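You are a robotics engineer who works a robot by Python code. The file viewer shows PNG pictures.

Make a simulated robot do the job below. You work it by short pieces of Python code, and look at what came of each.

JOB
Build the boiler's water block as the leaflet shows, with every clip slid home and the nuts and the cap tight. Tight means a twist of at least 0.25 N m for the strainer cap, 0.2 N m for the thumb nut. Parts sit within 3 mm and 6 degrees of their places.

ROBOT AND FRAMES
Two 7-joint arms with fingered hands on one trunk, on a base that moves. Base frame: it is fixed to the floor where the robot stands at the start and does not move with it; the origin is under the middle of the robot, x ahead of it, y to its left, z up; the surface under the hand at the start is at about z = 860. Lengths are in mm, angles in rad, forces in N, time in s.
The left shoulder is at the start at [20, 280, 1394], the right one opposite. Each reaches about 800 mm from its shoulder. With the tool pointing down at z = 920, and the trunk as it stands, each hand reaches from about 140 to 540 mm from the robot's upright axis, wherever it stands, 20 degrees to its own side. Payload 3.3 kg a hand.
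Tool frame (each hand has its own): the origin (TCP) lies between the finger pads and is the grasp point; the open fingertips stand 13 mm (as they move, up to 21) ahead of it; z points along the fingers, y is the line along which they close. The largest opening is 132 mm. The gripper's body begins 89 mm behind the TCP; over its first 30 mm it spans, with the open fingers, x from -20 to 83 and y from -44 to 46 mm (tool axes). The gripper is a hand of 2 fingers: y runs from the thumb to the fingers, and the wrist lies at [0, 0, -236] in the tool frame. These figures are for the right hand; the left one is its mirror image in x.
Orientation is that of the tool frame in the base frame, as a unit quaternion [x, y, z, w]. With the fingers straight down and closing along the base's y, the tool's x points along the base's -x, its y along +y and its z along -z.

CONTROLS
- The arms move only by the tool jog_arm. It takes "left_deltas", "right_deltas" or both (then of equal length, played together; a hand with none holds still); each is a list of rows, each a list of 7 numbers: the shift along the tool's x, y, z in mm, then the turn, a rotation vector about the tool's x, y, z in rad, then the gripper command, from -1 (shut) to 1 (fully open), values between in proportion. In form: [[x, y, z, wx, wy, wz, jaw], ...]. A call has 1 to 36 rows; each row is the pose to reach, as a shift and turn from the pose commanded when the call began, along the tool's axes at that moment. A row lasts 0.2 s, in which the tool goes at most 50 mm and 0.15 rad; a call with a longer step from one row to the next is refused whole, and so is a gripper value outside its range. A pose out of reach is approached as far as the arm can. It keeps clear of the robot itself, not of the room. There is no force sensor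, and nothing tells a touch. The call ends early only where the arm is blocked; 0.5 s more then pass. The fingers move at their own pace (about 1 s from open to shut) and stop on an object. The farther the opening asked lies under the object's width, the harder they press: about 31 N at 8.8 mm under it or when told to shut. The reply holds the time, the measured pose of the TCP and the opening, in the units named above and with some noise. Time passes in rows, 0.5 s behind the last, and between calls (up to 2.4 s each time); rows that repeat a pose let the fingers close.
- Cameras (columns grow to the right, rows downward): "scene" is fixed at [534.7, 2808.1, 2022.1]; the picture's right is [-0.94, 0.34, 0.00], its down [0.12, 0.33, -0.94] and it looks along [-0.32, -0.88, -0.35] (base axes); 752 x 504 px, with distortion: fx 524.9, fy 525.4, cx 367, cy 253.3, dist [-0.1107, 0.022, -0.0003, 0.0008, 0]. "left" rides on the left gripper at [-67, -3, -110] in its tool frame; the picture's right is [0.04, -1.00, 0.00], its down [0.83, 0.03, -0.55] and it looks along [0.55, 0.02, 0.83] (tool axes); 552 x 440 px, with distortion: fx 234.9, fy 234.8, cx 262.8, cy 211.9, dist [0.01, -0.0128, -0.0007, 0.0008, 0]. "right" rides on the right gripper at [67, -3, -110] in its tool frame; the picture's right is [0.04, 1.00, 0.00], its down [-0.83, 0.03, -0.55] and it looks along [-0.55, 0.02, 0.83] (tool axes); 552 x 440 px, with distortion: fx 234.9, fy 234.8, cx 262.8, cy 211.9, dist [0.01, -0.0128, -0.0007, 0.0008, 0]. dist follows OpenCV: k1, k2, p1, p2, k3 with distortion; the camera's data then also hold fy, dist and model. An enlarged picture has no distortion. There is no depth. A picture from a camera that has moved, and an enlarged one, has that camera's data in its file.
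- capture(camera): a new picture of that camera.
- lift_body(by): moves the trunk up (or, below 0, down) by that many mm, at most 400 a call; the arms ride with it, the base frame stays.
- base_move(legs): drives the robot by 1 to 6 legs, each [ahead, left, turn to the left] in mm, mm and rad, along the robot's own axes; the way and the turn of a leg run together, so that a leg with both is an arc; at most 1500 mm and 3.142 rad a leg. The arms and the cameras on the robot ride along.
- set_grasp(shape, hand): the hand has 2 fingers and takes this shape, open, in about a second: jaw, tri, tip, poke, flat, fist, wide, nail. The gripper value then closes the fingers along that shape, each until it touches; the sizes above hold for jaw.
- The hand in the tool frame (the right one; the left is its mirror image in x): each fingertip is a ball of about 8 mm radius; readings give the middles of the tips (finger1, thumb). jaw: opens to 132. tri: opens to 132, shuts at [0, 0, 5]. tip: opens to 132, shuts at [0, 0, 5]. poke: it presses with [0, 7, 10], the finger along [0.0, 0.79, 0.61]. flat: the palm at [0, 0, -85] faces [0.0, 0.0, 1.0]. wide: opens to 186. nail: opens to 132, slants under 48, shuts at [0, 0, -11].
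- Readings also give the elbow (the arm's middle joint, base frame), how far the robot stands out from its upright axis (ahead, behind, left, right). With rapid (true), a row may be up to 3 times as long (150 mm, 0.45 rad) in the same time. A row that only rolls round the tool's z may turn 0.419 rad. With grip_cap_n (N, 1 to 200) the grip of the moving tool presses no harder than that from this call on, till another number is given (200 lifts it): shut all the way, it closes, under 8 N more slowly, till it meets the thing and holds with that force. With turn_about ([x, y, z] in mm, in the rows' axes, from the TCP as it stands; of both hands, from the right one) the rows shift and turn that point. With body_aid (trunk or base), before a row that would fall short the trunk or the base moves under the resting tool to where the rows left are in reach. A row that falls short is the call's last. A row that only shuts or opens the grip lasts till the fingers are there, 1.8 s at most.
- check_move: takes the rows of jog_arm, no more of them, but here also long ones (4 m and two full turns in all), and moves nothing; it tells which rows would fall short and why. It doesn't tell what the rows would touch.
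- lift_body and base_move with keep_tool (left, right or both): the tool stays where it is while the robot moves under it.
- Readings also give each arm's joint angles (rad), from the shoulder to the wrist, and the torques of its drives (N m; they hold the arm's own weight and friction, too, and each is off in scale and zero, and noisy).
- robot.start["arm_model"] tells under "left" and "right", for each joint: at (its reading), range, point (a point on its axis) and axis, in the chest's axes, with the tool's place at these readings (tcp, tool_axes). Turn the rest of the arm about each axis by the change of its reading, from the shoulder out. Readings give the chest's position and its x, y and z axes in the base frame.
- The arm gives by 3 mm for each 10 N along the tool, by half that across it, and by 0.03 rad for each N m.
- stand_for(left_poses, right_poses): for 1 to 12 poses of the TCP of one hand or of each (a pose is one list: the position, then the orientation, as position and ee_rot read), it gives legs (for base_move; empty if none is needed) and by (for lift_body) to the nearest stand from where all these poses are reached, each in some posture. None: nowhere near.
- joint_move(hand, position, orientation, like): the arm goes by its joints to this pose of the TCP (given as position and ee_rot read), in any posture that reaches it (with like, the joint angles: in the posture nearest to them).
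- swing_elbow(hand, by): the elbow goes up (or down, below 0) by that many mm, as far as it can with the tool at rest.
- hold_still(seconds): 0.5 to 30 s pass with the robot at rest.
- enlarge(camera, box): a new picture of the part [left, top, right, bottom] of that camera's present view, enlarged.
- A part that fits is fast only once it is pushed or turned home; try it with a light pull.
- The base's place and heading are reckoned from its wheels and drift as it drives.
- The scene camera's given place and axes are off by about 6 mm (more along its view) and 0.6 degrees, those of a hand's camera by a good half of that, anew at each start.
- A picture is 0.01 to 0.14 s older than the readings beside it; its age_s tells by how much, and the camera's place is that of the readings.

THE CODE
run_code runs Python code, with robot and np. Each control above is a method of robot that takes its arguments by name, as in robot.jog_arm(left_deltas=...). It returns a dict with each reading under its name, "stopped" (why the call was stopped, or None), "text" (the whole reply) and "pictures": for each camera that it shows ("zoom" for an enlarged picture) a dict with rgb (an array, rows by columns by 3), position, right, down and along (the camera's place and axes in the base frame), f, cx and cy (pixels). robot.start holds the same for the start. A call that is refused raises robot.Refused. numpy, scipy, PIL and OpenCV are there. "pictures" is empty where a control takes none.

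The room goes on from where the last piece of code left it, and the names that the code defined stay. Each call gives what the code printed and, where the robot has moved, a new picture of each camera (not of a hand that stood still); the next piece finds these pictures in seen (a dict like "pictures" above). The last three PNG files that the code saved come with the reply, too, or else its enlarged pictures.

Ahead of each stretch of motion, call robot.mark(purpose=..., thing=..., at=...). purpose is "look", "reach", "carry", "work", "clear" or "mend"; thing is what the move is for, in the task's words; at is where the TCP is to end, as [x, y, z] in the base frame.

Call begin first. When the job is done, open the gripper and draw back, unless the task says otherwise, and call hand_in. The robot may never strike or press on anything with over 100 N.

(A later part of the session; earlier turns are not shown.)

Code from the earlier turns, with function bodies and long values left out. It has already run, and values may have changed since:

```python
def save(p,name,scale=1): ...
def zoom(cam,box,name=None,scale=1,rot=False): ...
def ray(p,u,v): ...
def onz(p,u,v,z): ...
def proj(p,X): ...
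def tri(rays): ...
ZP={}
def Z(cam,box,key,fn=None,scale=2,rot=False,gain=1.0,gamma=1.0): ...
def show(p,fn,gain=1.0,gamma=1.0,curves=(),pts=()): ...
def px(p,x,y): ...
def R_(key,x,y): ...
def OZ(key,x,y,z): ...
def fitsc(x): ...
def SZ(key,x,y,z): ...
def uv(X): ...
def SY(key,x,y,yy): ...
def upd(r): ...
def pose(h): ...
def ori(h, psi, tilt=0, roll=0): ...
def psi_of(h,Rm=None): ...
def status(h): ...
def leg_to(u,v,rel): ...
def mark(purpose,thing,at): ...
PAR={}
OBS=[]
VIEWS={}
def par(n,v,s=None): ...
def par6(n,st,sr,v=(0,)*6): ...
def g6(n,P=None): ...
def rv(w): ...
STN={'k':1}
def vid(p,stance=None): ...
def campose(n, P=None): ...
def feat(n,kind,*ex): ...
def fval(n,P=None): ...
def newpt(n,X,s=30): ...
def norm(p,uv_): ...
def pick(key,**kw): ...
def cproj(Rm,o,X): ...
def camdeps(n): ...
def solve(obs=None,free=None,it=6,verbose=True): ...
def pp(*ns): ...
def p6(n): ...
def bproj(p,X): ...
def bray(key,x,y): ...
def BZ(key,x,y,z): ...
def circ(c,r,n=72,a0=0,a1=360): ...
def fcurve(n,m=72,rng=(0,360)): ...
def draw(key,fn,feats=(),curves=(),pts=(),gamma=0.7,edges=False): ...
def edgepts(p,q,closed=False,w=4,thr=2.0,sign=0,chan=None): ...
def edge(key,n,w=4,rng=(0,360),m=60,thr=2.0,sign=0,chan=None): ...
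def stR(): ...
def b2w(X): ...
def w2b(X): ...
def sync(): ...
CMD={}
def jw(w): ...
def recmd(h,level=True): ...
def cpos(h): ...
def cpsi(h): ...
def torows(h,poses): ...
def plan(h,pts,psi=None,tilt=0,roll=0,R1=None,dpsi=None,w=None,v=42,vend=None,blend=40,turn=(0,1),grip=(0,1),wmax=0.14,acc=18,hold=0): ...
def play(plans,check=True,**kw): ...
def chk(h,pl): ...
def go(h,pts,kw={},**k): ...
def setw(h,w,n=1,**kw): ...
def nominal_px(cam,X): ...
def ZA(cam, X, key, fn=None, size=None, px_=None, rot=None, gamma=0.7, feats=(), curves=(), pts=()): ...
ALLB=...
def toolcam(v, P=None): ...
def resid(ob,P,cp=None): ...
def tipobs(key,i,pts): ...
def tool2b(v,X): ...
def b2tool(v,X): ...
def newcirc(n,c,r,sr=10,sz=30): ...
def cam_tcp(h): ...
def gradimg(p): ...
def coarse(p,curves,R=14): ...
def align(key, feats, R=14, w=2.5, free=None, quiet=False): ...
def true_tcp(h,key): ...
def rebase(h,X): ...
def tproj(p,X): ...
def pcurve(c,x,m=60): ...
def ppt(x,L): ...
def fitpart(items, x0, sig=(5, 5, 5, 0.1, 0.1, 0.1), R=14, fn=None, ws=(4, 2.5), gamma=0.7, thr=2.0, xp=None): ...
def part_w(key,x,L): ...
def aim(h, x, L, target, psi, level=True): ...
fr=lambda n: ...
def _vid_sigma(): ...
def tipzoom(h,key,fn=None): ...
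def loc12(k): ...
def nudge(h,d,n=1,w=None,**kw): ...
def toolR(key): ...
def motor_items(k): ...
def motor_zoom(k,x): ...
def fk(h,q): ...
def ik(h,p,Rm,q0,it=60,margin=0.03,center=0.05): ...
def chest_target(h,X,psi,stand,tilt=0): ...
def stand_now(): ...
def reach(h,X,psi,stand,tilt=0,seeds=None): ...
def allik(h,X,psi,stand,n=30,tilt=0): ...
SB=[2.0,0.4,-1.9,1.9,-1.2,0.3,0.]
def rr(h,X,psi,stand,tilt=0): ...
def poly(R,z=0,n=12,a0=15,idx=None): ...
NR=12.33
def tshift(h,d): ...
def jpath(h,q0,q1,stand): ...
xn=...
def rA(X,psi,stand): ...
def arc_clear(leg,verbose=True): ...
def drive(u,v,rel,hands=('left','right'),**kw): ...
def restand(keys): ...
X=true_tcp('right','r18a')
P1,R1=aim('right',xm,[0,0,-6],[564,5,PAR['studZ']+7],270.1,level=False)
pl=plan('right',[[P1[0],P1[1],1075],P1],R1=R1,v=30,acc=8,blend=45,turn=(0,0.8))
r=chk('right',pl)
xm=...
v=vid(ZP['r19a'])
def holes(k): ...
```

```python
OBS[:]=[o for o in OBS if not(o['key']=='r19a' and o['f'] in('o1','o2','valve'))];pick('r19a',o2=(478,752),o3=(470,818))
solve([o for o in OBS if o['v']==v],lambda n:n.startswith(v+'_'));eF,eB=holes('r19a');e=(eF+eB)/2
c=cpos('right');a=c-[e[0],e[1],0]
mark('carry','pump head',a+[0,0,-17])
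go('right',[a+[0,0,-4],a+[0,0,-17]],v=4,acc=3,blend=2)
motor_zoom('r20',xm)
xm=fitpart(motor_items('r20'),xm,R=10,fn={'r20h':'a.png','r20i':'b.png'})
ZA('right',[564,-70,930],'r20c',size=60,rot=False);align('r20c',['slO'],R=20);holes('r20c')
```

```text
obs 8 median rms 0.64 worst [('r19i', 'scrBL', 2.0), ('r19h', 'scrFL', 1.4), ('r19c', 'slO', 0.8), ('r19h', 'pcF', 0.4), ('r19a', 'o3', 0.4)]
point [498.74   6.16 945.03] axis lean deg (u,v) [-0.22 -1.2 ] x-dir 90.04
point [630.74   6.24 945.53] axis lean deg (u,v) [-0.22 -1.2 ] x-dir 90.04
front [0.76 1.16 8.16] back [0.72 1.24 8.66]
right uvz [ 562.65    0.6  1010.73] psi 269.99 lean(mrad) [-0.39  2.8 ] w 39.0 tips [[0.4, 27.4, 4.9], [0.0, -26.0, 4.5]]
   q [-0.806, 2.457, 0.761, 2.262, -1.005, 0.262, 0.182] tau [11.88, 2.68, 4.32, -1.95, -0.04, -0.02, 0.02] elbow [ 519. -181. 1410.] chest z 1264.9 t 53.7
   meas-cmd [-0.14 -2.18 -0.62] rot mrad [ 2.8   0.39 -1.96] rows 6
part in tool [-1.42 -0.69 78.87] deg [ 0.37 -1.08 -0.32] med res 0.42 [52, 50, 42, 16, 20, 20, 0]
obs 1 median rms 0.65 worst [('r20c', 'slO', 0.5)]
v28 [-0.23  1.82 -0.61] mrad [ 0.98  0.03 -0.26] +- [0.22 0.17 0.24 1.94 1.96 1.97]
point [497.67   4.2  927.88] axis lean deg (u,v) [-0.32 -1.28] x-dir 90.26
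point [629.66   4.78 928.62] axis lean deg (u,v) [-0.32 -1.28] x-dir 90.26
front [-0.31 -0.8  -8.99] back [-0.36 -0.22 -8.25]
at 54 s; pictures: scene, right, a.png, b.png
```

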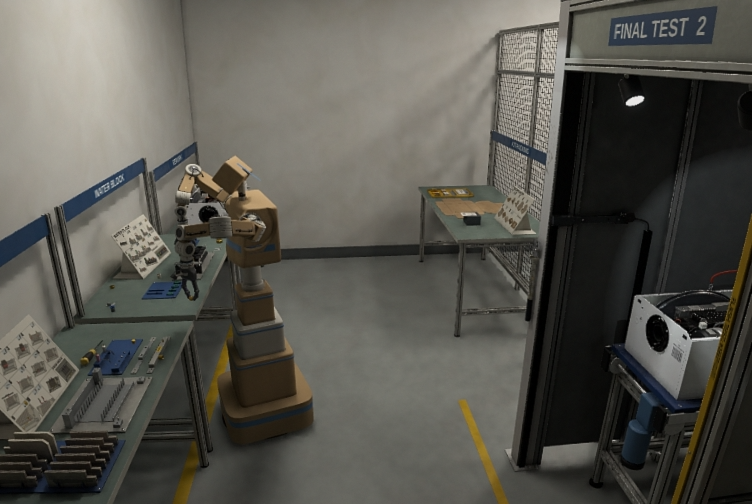

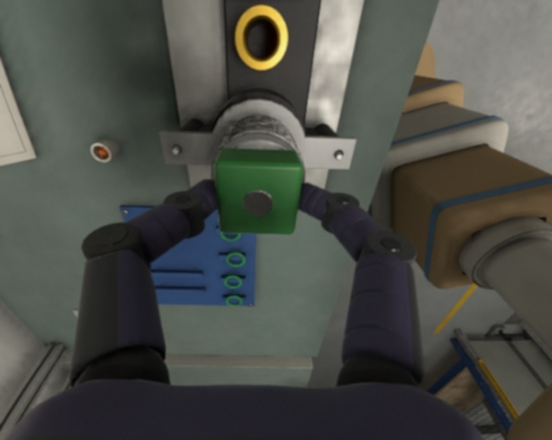

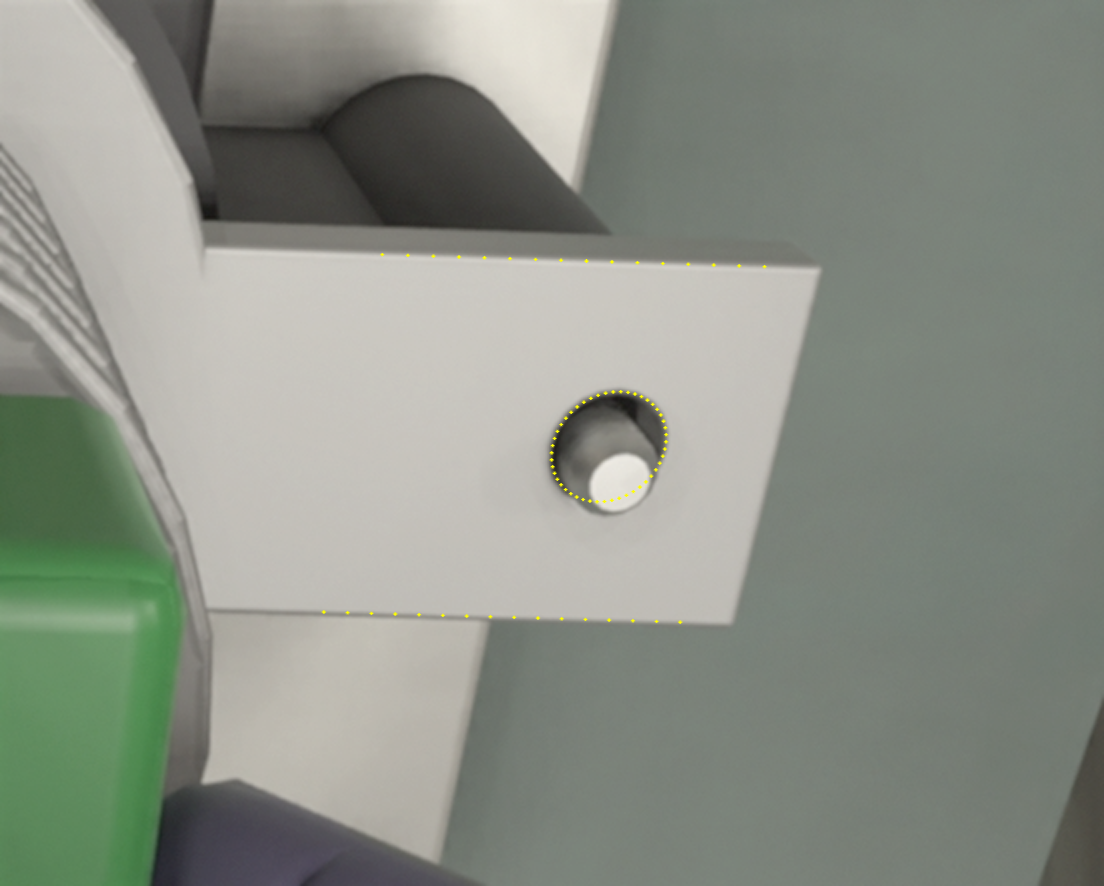

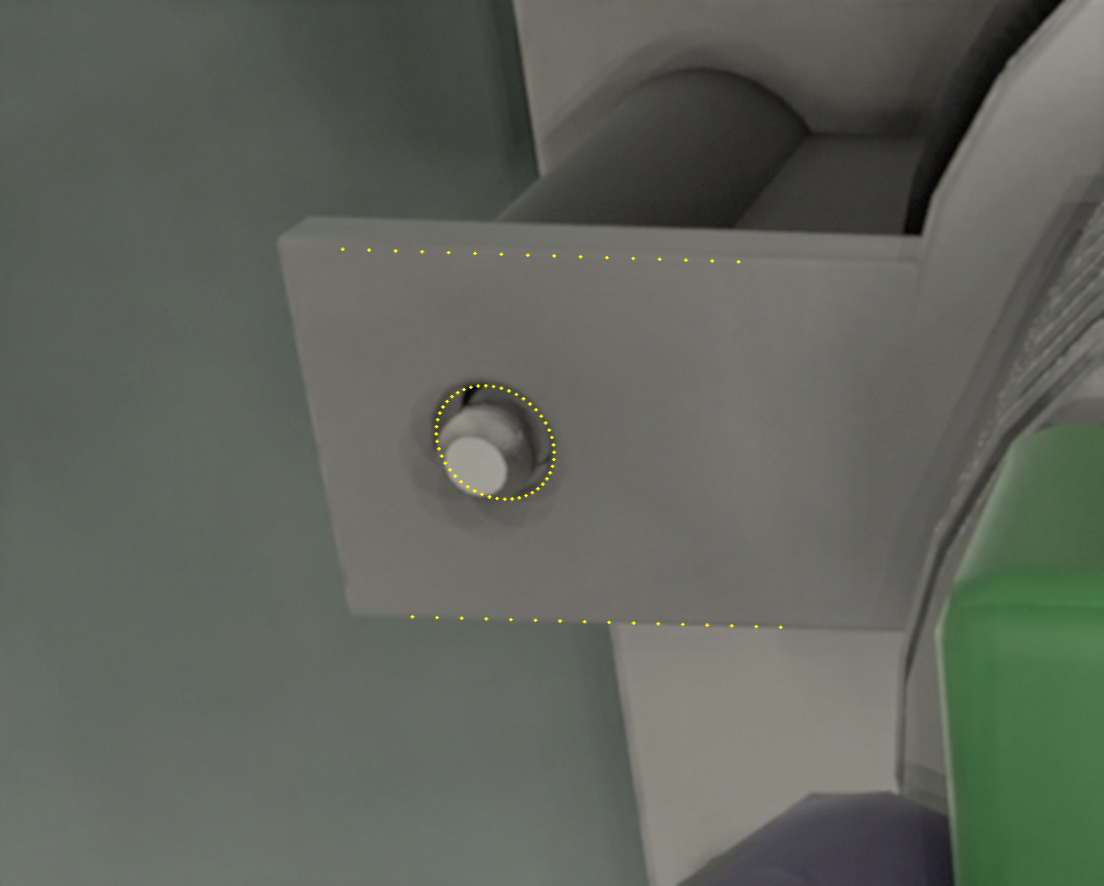

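```python
c=cpos('right');T=c+[0.6,1.6,-11.6]
mark('carry','pump head',T)
pl=plan('right',[T],v=4,acc=3);pl+=[(pl[-1][0],pl[-1][1],jw(56))]
play({'right':pl})
motor_zoom('r21',xm)
xm=fitpart(motor_items('r21'),xm,R=12,fn={'r21h':'a.png','r21i':'b.png'})
ZA('right',[564,-70,930],'r21c',size=60,rot=False);align('r21c',['slO'],R=20)
ZA('right',[600,200,873],'r21d','c.png',size=300,rot=False,feats=['o1','o2','o3','o4','trayscr'])
holes('r21c');pp('postZ','hoZ')
```

```text
right uvz [ 562.37    2.3  1000.33] psi 269.99 lean(mrad) [0.82 4.4 ] w 56.6 tips [[-0.6, 35.6, 4.9], [0.1, -37.0, 4.0]]
   q [-0.845, 2.466, 0.75, 2.253, -0.986, 0.222, 0.18] tau [10.47, 2.44, 2.73, -1.35, -0.14, 0.04, -0.07] elbow [ 524. -174. 1406.] chest z 1264.4 t 56.3
   meas-cmd [-1.02 -2.08  0.58] rot mrad [ 4.39 -0.82 -1.96] rows 6
part in tool [-0.38 -0.65 76.75] deg [-0.3   0.04 -0.3 ] med res 0.45 [34, 52, 39, 18, 20, 20, 1]
obs 1 median rms 0.65 worst [('r21c', 'slO', 0.5)]
v29 [1.05 2.84 1.01] mrad [ 0.61 -0.31  0.12] +- [0.21 0.15 0.24 1.94 1.97 1.97]
point [497.81   5.1  918.67] axis lean deg (u,v) [ 0.27 -0.22] x-dir 90.17
point [629.81   5.49 918.06] axis lean deg (u,v) [ 0.27 -0.22] x-dir 90.17
front [ -0.17   0.1  -18.2 ] back [ -0.21   0.49 -18.81]
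postZ=917.43(0.56)  hoZ=917.03(0.56)
at 56 s; pictures: scene, right, a.png, b.png, c.png
```

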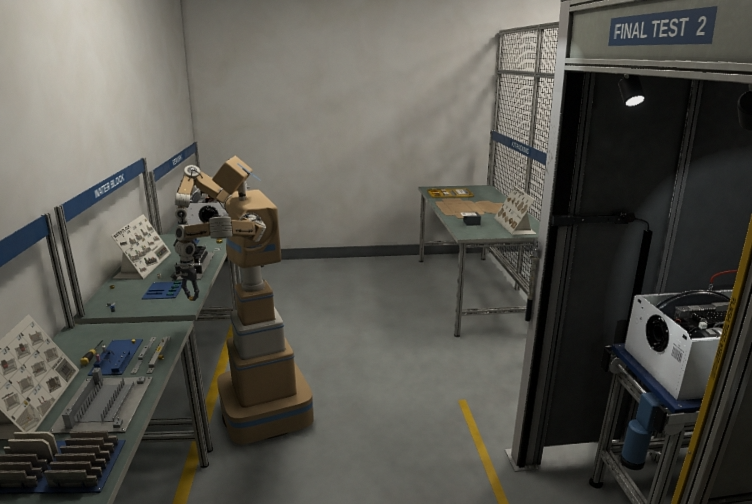

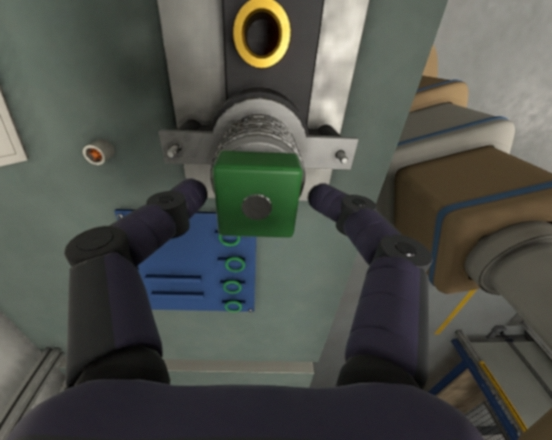

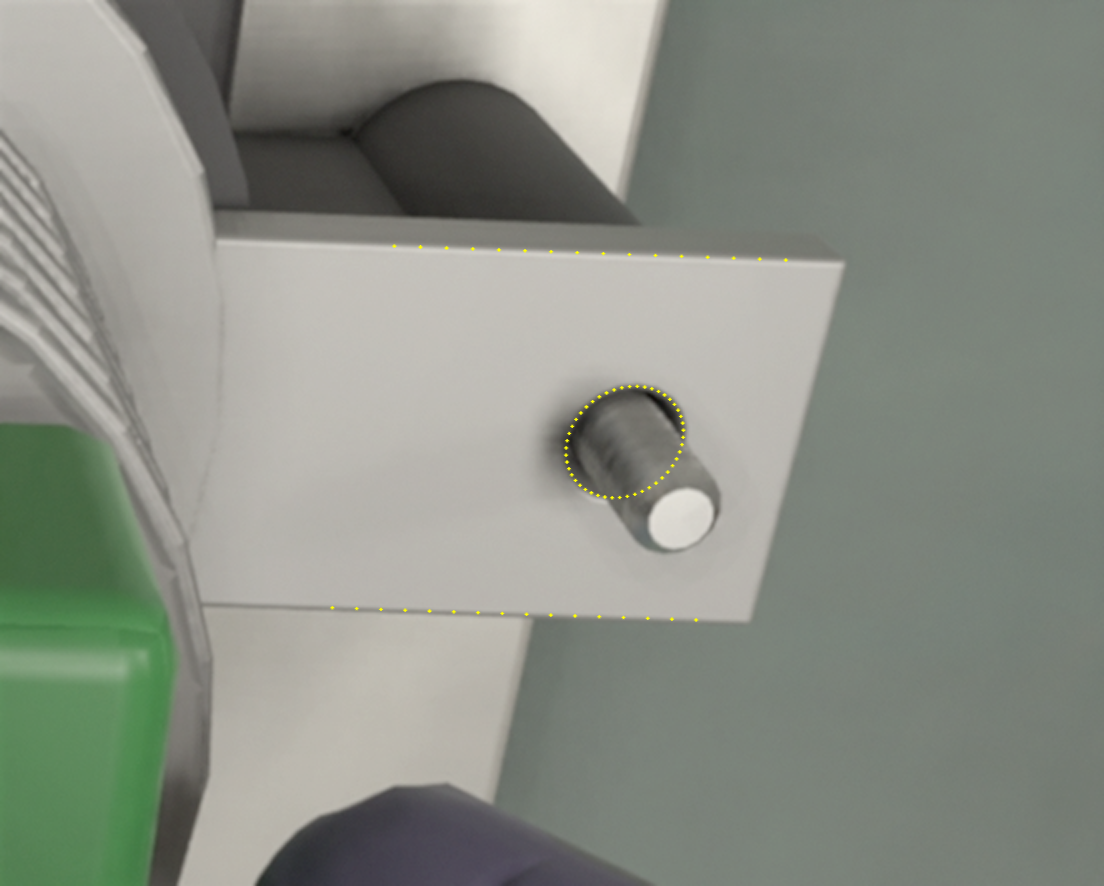

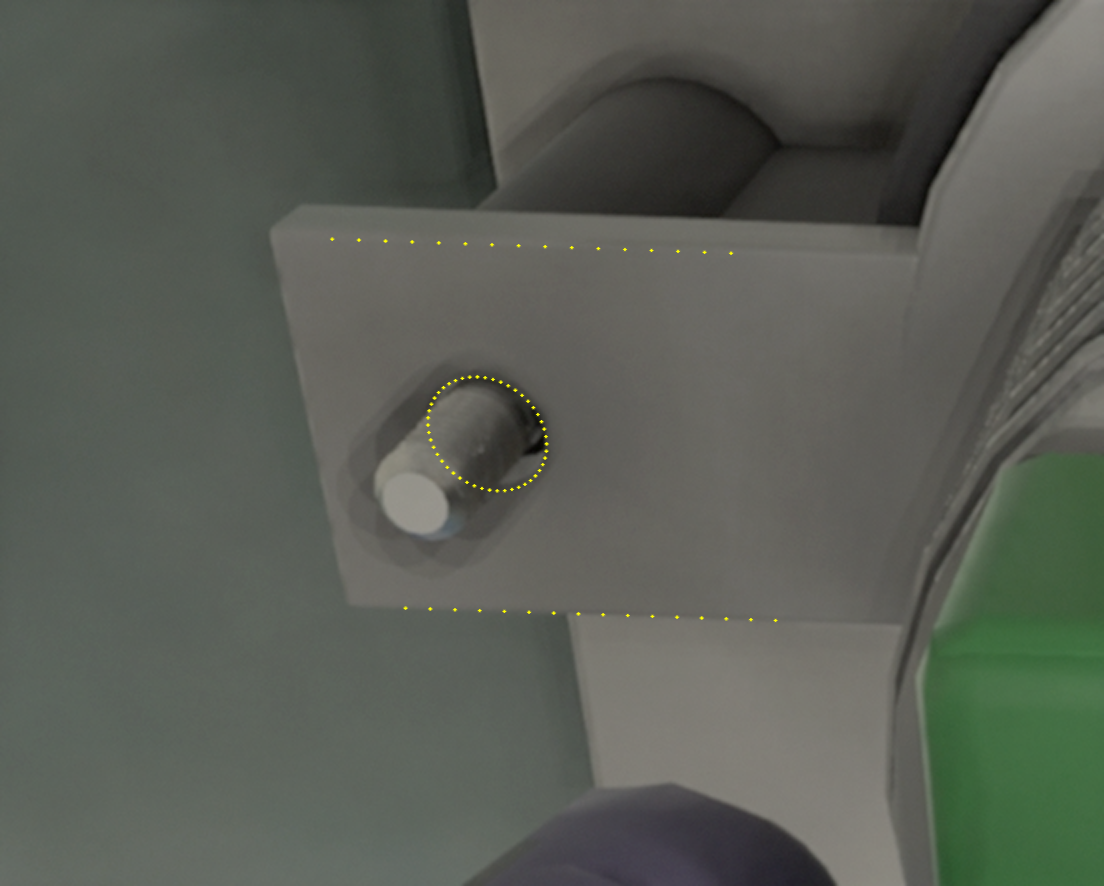

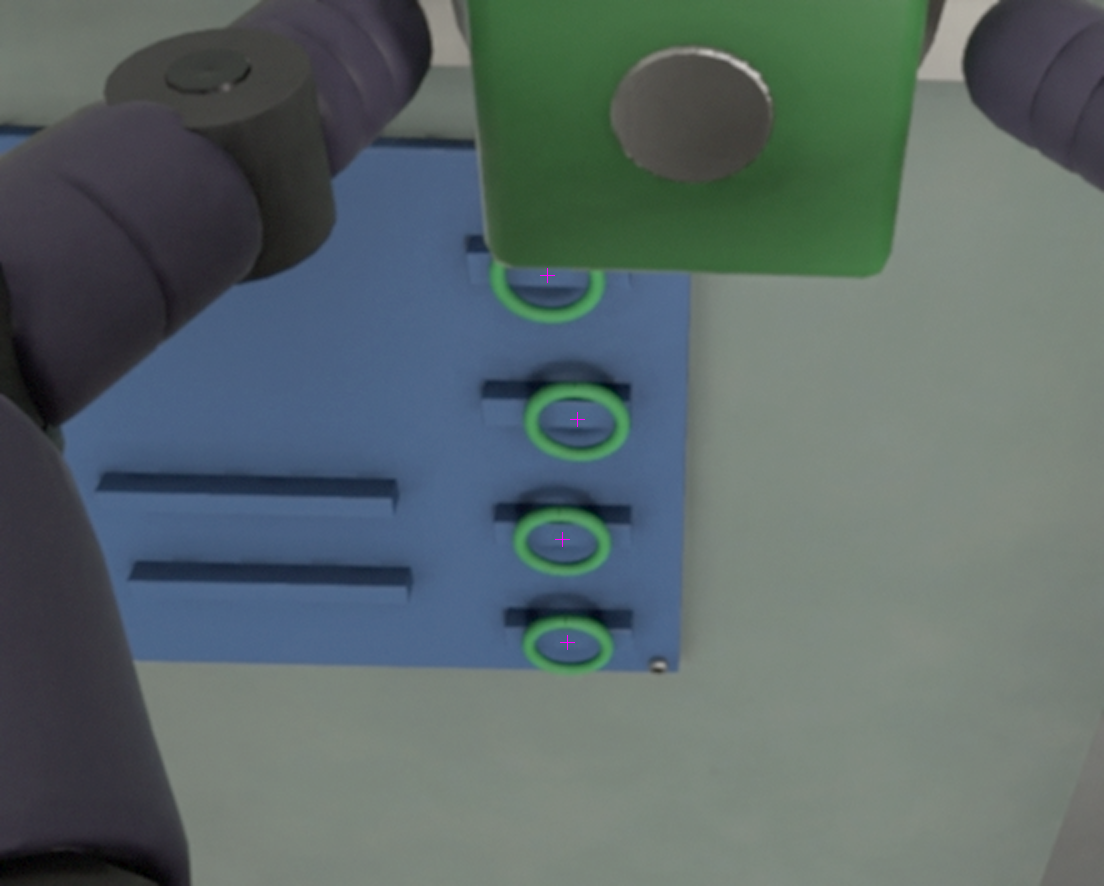

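```python
pick('r21h',studF=(682,519));pick('r21i',studB=(415,503));pick('r21d',o2=(577,421),o3=(562,541),o4=(568,644),trayscr2=(657,666))
solve([o for o in OBS if o['v']==vid(ZP['r21c'])],lambda n:n.startswith(vid(ZP['r21c'])+'_'));holes('r21c')
print('strainer',BZ('s9a',266,772,884),BZ('s9a',275,833,859.5),'clip3',BZ('l14c',470,152,861),BZ('l14c',667,397,861),BZ('l14c',847,229,861))
def r1(h,X,psi,stand,tilt=0):
    p,Rm=chest_target(h,X,psi,stand,tilt);best=None
    for j7 in(0,-2,2):
        s=list(SB);s[6]=j7;r=ik(h,p,Rm,s,it=50)
        if best is None or r[1]<best[1]-0.5: best=r
        if r[1]<1: break
    return f'({p[0]:.0f},{p[1]:.0f}) e{best[1]:.0f} m{best[3]:.2f} q4={best[0][3]:.1f} q7={best[0][6]:.1f}'
T_=dict(sF45=([498,5,940],45),sF_45=([498,5,940],-45),sB45=([630,5,940],45),sB_45=([630,5,940],-45),nut1=([958,161,875],45),strainer=([843,450,885],60),sleeve=([564,-70,945],90),port4=([564,-288,935],0))
for stand in[(275,-70,-30,1264),(275,-70,-35,1200),(280,-110,-30,1180),(280,-130,-20,1200),(280,-120,-40,1200),(280,-150,-45,1200),(272,-70,-10,1264)]:
    print(stand)
    for n,(X,ps) in T_.items(): print('    ',n,r1('left',X,ps,stand))
```

```text
obs 7 median rms 0.83 worst [('r21h', 'studF', 2.7), ('r21i', 'studB', 1.8), ('r21c', 'slO', 1.3), ('r21d', 'trayscr2', 0.8), ('r21d', 'o4', 0.2)]
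point [497.82   5.08 918.1 ] axis lean deg (u,v) [ 0.26 -0.18] x-dir 90.17
point [629.81   5.47 917.49] axis lean deg (u,v) [ 0.26 -0.18] x-dir 90.17
front [ -0.16   0.08 -18.78] back [ -0.21   0.47 -19.38]
strainer [847.72 449.6  884.  ] [844.57 459.41 859.5 ] clip3 [871.2  392.17 861.  ] [872.68 351.49 861.  ] [898.46 351.04 861.  ]
(275, -70, -30, 1264)
     sF45 (152,181) e51 m0.03 q4=2.5 q7=0.4
     sF_45 (152,181) e51 m0.03 q4=2.5 q7=-1.2
     sB45 (266,247) e0 m0.17 q4=2.3 q7=-0.2
     sB_45 (266,247) e0 m0.17 q4=2.3 q7=-1.7
     nut1 (472,547) e29 m0.03 q4=0.3 q7=-1.6
     strainer (228,739) e0 m0.32 q4=0.5 q7=-2.1
     sleeve (246,149) e0 m0.22 q4=2.3 q7=1.0
     port4 (355,-39) e6 m0.03 q4=1.0 q7=-1.3
(275, -70, -35, 1200)
     sF45 (136,194) e93 m0.03 q4=2.5 q7=0.5
     sF_45 (136,194) e93 m0.03 q4=2.5 q7=-1.1
     sB45 (244,270) e8 m0.03 q4=2.5 q7=-0.1
     sB_45 (244,270) e8 m0.03 q4=2.5 q7=-1.6
     nut1 (423,586) e0 m0.17 q4=0.5 q7=-1.8
     strainer (163,757) e0 m0.03 q4=0.5 q7=-2.4
     sleeve (233,171) e0 m0.06 q4=2.5 q7=1.1
     port4 (358,-8) e0 m0.12 q4=1.3 q7=-0.9
(280, -110, -30, 1180)
     sF45 (127,214) e115 m0.03 q4=2.5 q7=0.3
     sF_45 (127,214) e115 m0.03 q4=2.5 q7=-1.3
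     sB45 (242,280) e12 m0.03 q4=2.5 q7=-0.2
     sB_45 (242,280) e12 m0.03 q4=2.5 q7=-1.8
     nut1 (448,579) e20 m0.03 q4=0.5 q7=-1.8
     strainer (204,771) e0 m0.22 q4=0.7 q7=-1.8
     sleeve (222,182) e6 m0.03 q4=2.5 q7=1.0
     port4 (331,-7) e0 m0.15 q4=1.5 q7=-0.9
(280, -130, -20, 1200)
     sF45 (155,206) e83 m0.03 q4=2.5 q7=0.1
     sF_45 (155,206) e83 m0.03 q4=2.5 q7=-1.5
     sB45 (279,252) e0 m0.16 q4=2.4 q7=-0.4
     sB_45 (279,252) e0 m0.16 q4=2.4 q7=-1.9
     nut1 (534,510) e184 m0.03 q4=0.1 q7=-2.0
     strainer (327,743) e157 m0.03 q4=0.4 q7=-2.1
     sleeve (242,159) e0 m0.13 q4=2.4 q7=0.8
     port4 (317,-46) e0 m0.03 q4=1.3 q7=-1.1
(280, -120, -40, 1200)
     sF45 (83,241) e169 m0.03 q4=2.5 q7=0.5
     sF_45 (83,241) e169 m0.03 q4=2.5 q7=-1.1
     sB45 (184,326) e69 m0.03 q4=2.5 q7=-0.3
     sB_45 (184,326) e69 m0.03 q4=2.5 q7=-1.8
     nut1 (335,656) e0 m0.16 q4=0.7 q7=-2.0
     strainer (61,804) e0 m0.51 q4=0.6 q7=-2.1
     sleeve (181,226) e66 m0.03 q4=2.5 q7=1.1
     port4 (322,59) e0 m0.35 q4=1.8 q7=-0.6
(280, -150, -45, 1200)
     sF45 (41,269) e223 m0.03 q4=2.5 q7=0.5
     sF_45 (41,269) e223 m0.03 q4=2.5 q7=-1.0
     sB45 (134,362) e105 m0.03 q4=2.5 q7=-0.5
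     sB_45 (134,362) e105 m0.03 q4=2.5 q7=-2.1
     nut1 (256,704) e0 m0.10 q4=0.8 q7=-2.1
     strainer (-30,827) e0 m0.48 q4=0.5 q7=-1.7
     sleeve (140,262) e120 m0.03 q4=2.5 q7=1.0
     port4 (294,108) e0 m0.34 q4=2.0 q7=-0.5
(272, -70, -10, 1264)
     sF45 (206,118) e0 m0.16 q4=2.4 q7=0.1
     sF_45 (206,118) e0 m0.16 q4=2.4 q7=-1.5
     sB45 (336,141) e0 m0.33 q4=1.9 q7=-0.6
     sB_45 (336,141) e0 m0.40 q4=1.9 q7=-2.1
     nut1 (631,352) e435 m0.03 q4=1.1 q7=-0.8
     strainer (468,616) e131 m0.03 q4=0.1 q7=-1.9
     sleeve (284,56) e0 m0.33 q4=1.9 q7=0.5
     port4 (321,-159) e335 m0.03 q4=0.6 q7=3.0
at 56 s; pictures: none, as the robot has not moved
```

```python
S3=(270,60,-40,1264)
for n,(X,ps) in T_.items(): print('    ',n,r1('left',X,ps,S3))
o=arc_clear(leg_to(*S3[:3]))
X=true_tcp('right','r21c');rebase('right',X)
mark('clear','pump head',[575,-30,1075])
pl=plan('right',[[X[0],X[1],1050],[575,-30,1075]],v=30,acc=15,blend=20);r=chk('right',pl)
if o[:,3].min()>35 and o[:,4].min()>8 and 'every row' in r['text']:
    play({'right':pl})
    mark('carry','thumb nut',[498,5,950]);drive(*S3[:3])
    ZA('left',[564,5,930],'l22a','a.png',size=300,feats=ALLB+['o1','o2','trayscr','valve'],rot=False)
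```

```text
sF45 (206,109) e0 m0.19 q4=2.3 q7=0.6
     sF_45 (206,109) e0 m0.19 q4=2.3 q7=-1.0
     sB45 (307,194) e0 m0.30 q4=2.1 q7=-0.0
     sB_45 (307,194) e0 m0.33 q4=2.1 q7=-1.6
     nut1 (458,525) e0 m0.20 q4=0.5 q7=-1.5
     strainer (184,672) e0 m0.23 q4=1.3 q7=-1.7
     sleeve (305,94) e0 m0.31 q4=1.9 q7=0.9
     port4 (445,-73) e99 m0.03 q4=1.1 q7=-0.6
min leg clearance 44.0 column to edge 16.0 end [270.  60. -40.]
right true tcp [ 563.14    4.59 1000.54]  -cmd [-0.25  0.21  0.79]  reading-true [-0.77 -2.29 -0.21] rot-cmd mrad [ 2.61 -1.54 -4.18]
every row is in reach
right fingertips at the last pose, as now bent (base frame): [[515.0, -169.0, 1069.0], [585.0, -189.0, 1070.0]]
right uvz [ 575.68  -32.39 1074.78] psi 269.99 lean(mrad) [-0.77  5.6 ] w 56.6 tips [[-0.6, 35.6, 4.9], [0.1, -37.0, 4.0]]
   q [-0.581, 2.358, 0.737, 2.213, -1.136, 0.475, 0.016] tau [9.31, 5.34, 3.06, -2.63, -0.19, 0.13, -0.07] elbow [ 479. -217. 1437.] chest z 1264.2 t 57.8
   meas-cmd [ 0.68 -2.39 -0.22] rot mrad [ 5.6   0.78 -1.96] rows 6
stand [ 265.4   62.   -39.8 1265.1]
left uvz [ 773.33  108.12 1009.07] psi 351.91 lean(mrad) [-1.99 -0.13] w 21.6 tips [[-0.1, 18.4, 3.7], [0.2, -18.4, 5.3]]
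   q [2.152, 0.887, -2.178, 1.983, -1.295, 0.262, -1.56] tau [10.47, -3.59, 5.04, -0.79, -0.04, -0.03, 0.03] elbow [ 743.  309. 1361.] chest z 1265.1 t 61.2
   meas-cmd [ 6.45 -1.71 -0.61] rot mrad [-0.14  2.   -1.98]
right uvz [ 299.39 -394.3  1075.31] psi 210.85 lean(mrad) [1.84 0.79] w 56.6 tips [[-0.6, 35.6, 4.9], [0.1, -37.0, 4.0]]
   q [-0.581, 2.361, 0.737, 2.213, -1.138, 0.475, 0.019] tau [9.19, 4.5, 2.74, -2.17, -0.21, 0.13, -0.05] elbow [  93. -406. 1435.] chest z 1265.1 t 61.2
   meas-cmd [ 3.66 -3.99  0.48] rot mrad [ 0.79 -1.83 -5.12]
at 61 s; pictures: scene, right, left, a.png
```

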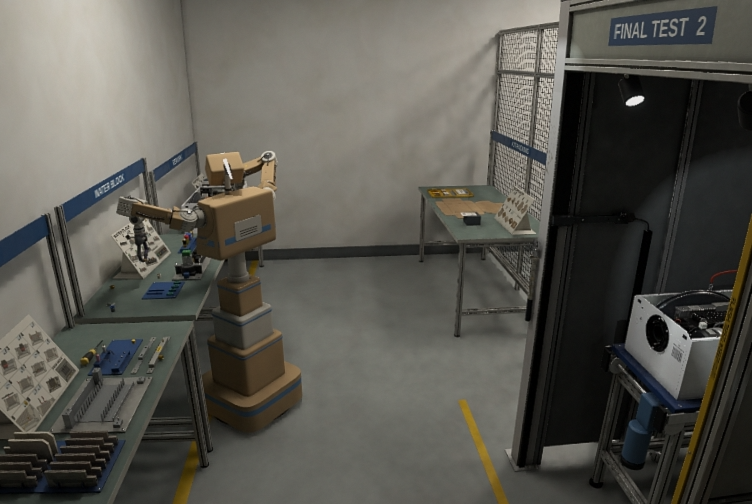

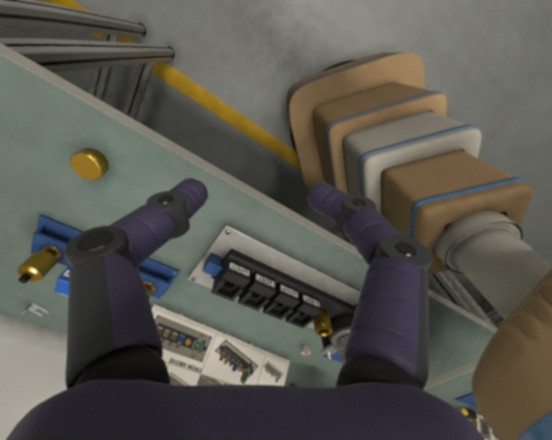

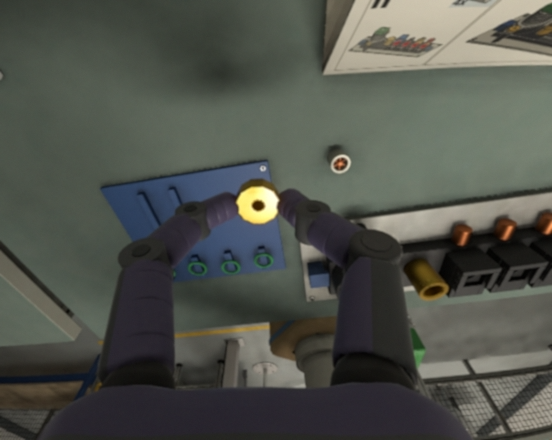

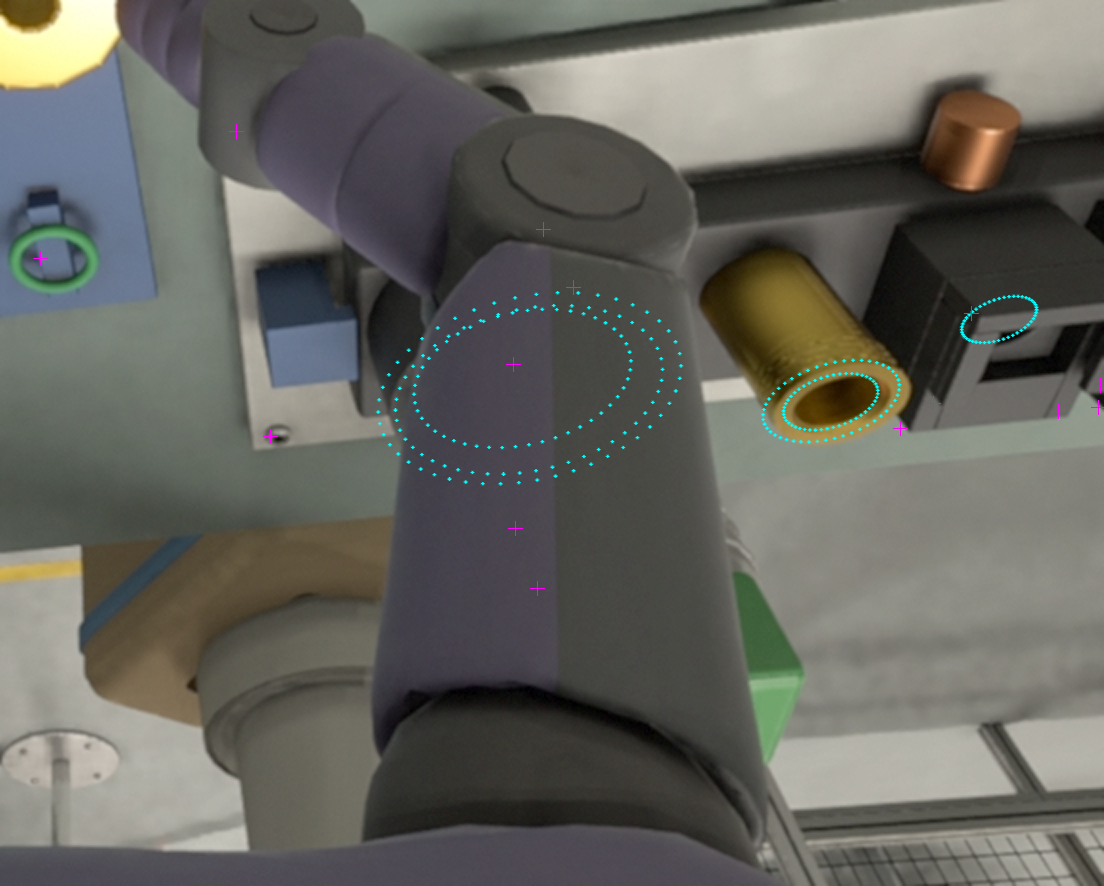

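```python
pick('l22a',o1=(53,258),scrFL=(280,437),cFL=(254,449),sleeve=(837,402),sL1=(911,431),sR1=(1068,415))
ZA('left',[735,80,870],'l22b','a.png',size=200,feats=['trayscr','valve'],rot=False)
ZA('right',[564,-230,900],'r22a','b.png',size=330,feats=ALLB+['rackscr'],rot=False)
ZA('left',tool2b(vid(ZP['l22a']),xn[:3])[0],'l22n',size=45,rot=False)
NUTC=poly(NR,idx=[0,1,3,4,5,6,7,9,10,11])
xn=fitpart([('l22n',c) for c in NUTC],xn,sig=(5,5,5,0.3,0.3,0.1),R=0,ws=(12,3,2),fn='c.png')
```

```text
part in tool [-0.87 -0.45  2.31] deg [-0.08  1.1   0.05] med res 0.16 [20, 20, 19, 20, 20, 16, 17, 20, 20, 20]
at 61 s; pictures: a.png, b.png, c.png
```

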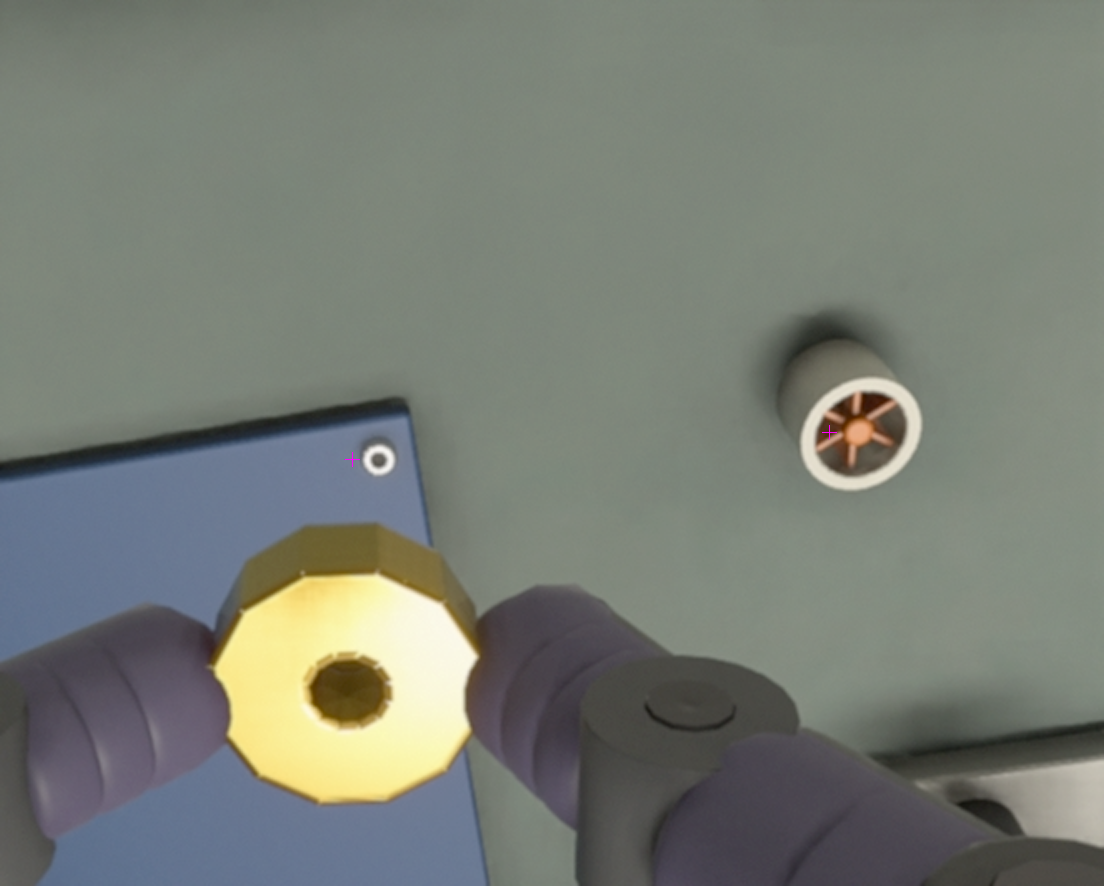

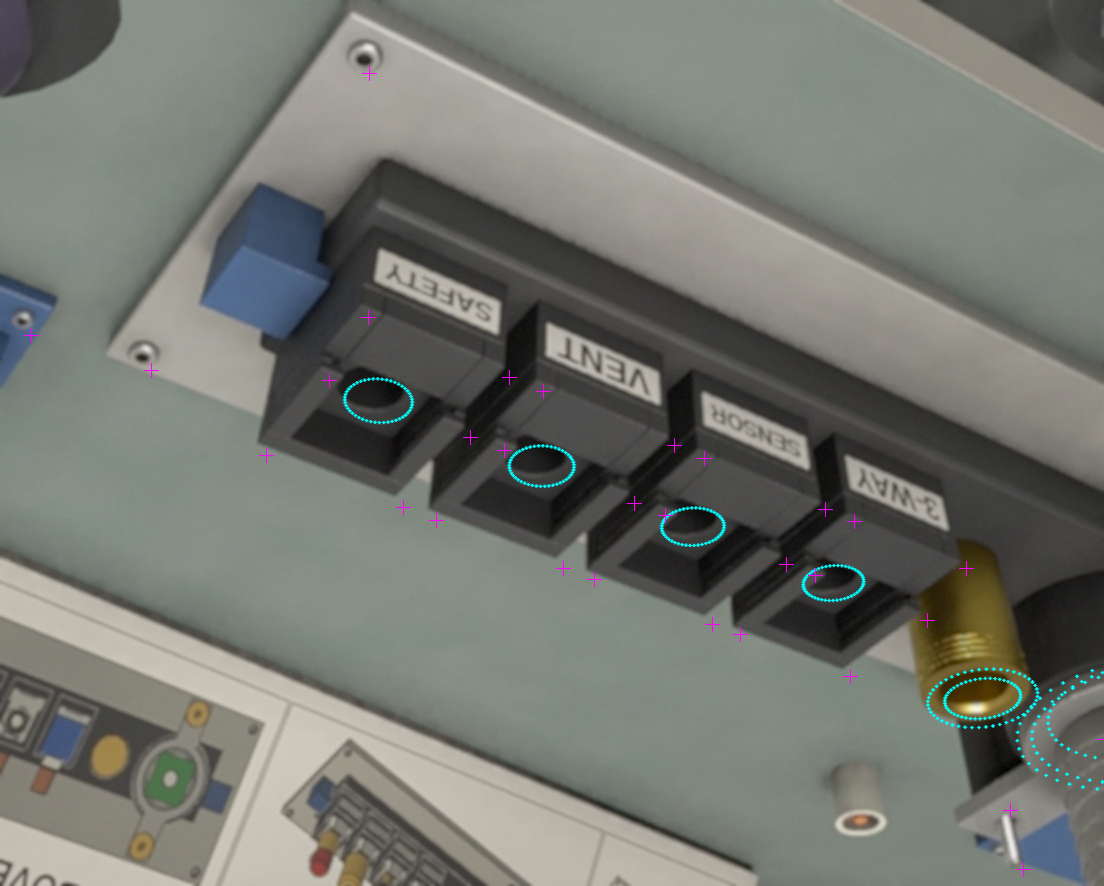

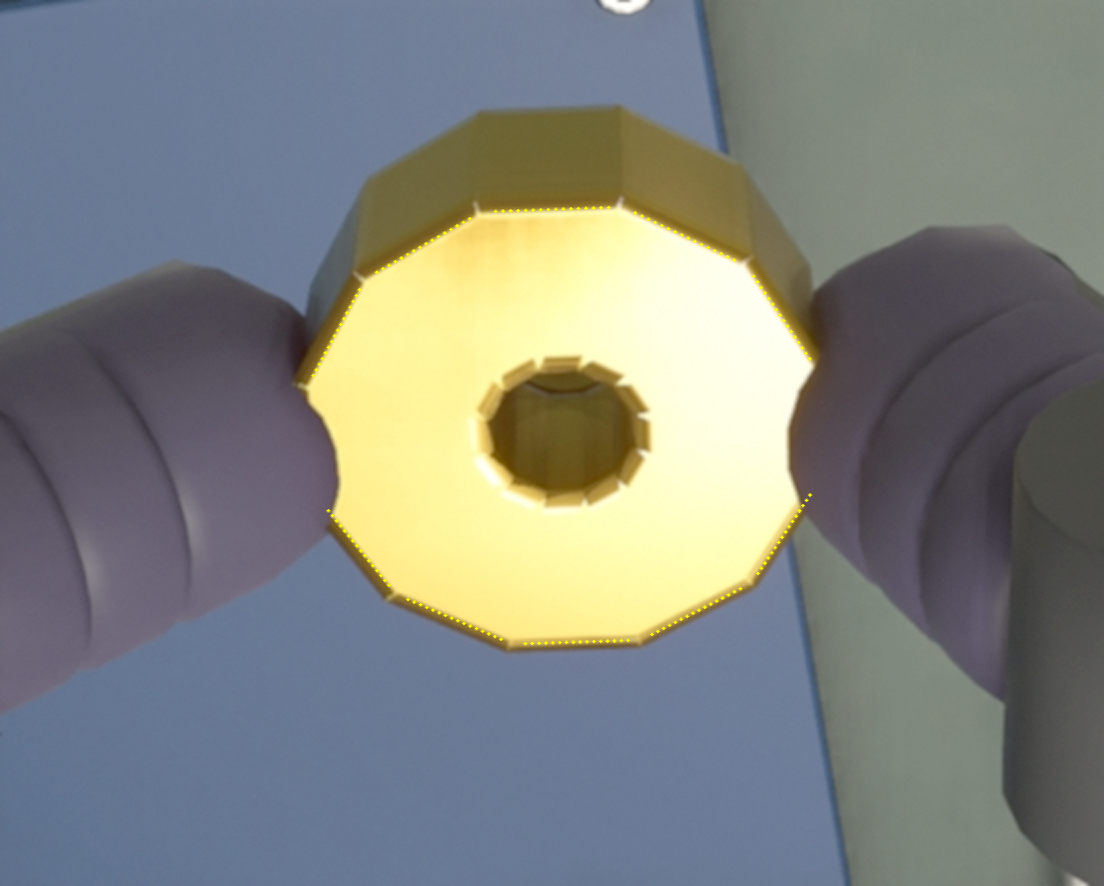

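```python
pick('l22b',trayscr=(378,459))
pick('r22a',scrFR=(365,57),scrBR=(144,355),cFR=(352,12),cBR=(107,353),rackscr=(24,320),bR4=(258,442),bL4=(396,494),bR3=(429,507),bL3=(555,556),bL2=(705,613),bL1=(843,667),studB=(1014,860))
_vid_sigma();restand(['l22a'])
X=true_tcp('left','l22a');rebase('left',X);print(true_tcp('right','r22a'))
sB=fval('studB');P1,R1=aim('left',xn,[0,0,-12],sB+[0,0,4.5],45,level=False);print(P1)
pl=plan('left',[[655,25,1005],[P1[0]+4,P1[1]+2,985],P1],R1=R1,v=28,acc=9,blend=30,turn=(0,0.6));r=chk('left',pl)
if 'every row' in r['text']:
    mark('carry','thumb nut',P1);play({'left':pl})
    ZA('left',sB,'l23a','a.png',size=130,feats=ALLB,rot=False)
    ZA('scene',sB+[-30,0,20],'s23a','b.png',size=200)
```

```text
obs 19 median rms 0.28 worst [('l22a', 'sleeve', 1.8), ('l22a', 'cFL', 0.7), ('r22a', 'studB', 0.5), ('r22a', 'bL3', 0.4), ('l22a', 'sL1', 0.4)]
st3 [ 0.4  -0.93 -0.05] mrad [  0.84   0.17 -13.44] +- [0.76 0.73 0.54 1.24 1.41 1.7 ]
left true tcp [ 772.91  113.37 1008.89]  -cmd [ 5.4  -1.28 -1.18]  reading-true [ 1.05 -0.39  0.58] rot-cmd mrad [ 0.85  2.67 -1.41]
right true tcp [ 302.22 -391.89 1075.63]  -cmd [ 2.81 -3.5   0.59]  reading-true [ 0.87 -0.47 -0.11] rot-cmd mrad [ 0.16 -2.52 -5.59]
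[ 302.22 -391.89 1075.63]
[629.26   4.84 955.68]
every row is in reach
left fingertips at the last pose, as now bent (base frame): [[599.0, -146.0, 953.0], [616.0, -177.0, 952.0]]
left uvz [627.59   4.28 956.8 ] psi 44.85 lean(mrad) [-2.03  3.45] w 21.6 tips [[-0.1, 18.4, 3.7], [0.2, -18.4, 5.3]]
   q [1.876, 0.41, -1.965, 2.136, -1.197, 0.086, 0.023] tau [11.5, -0.66, 4.53, 0.11, -0.01, -0.1, 0.05] elbow [ 730.  166. 1334.] chest z 1263.5 t 64.2
   meas-cmd [-1.67 -0.56  1.12] rot mrad [ 3.44  2.03 -2.57] rows 13
at 64 s; pictures: scene, left, a.png, b.png
```

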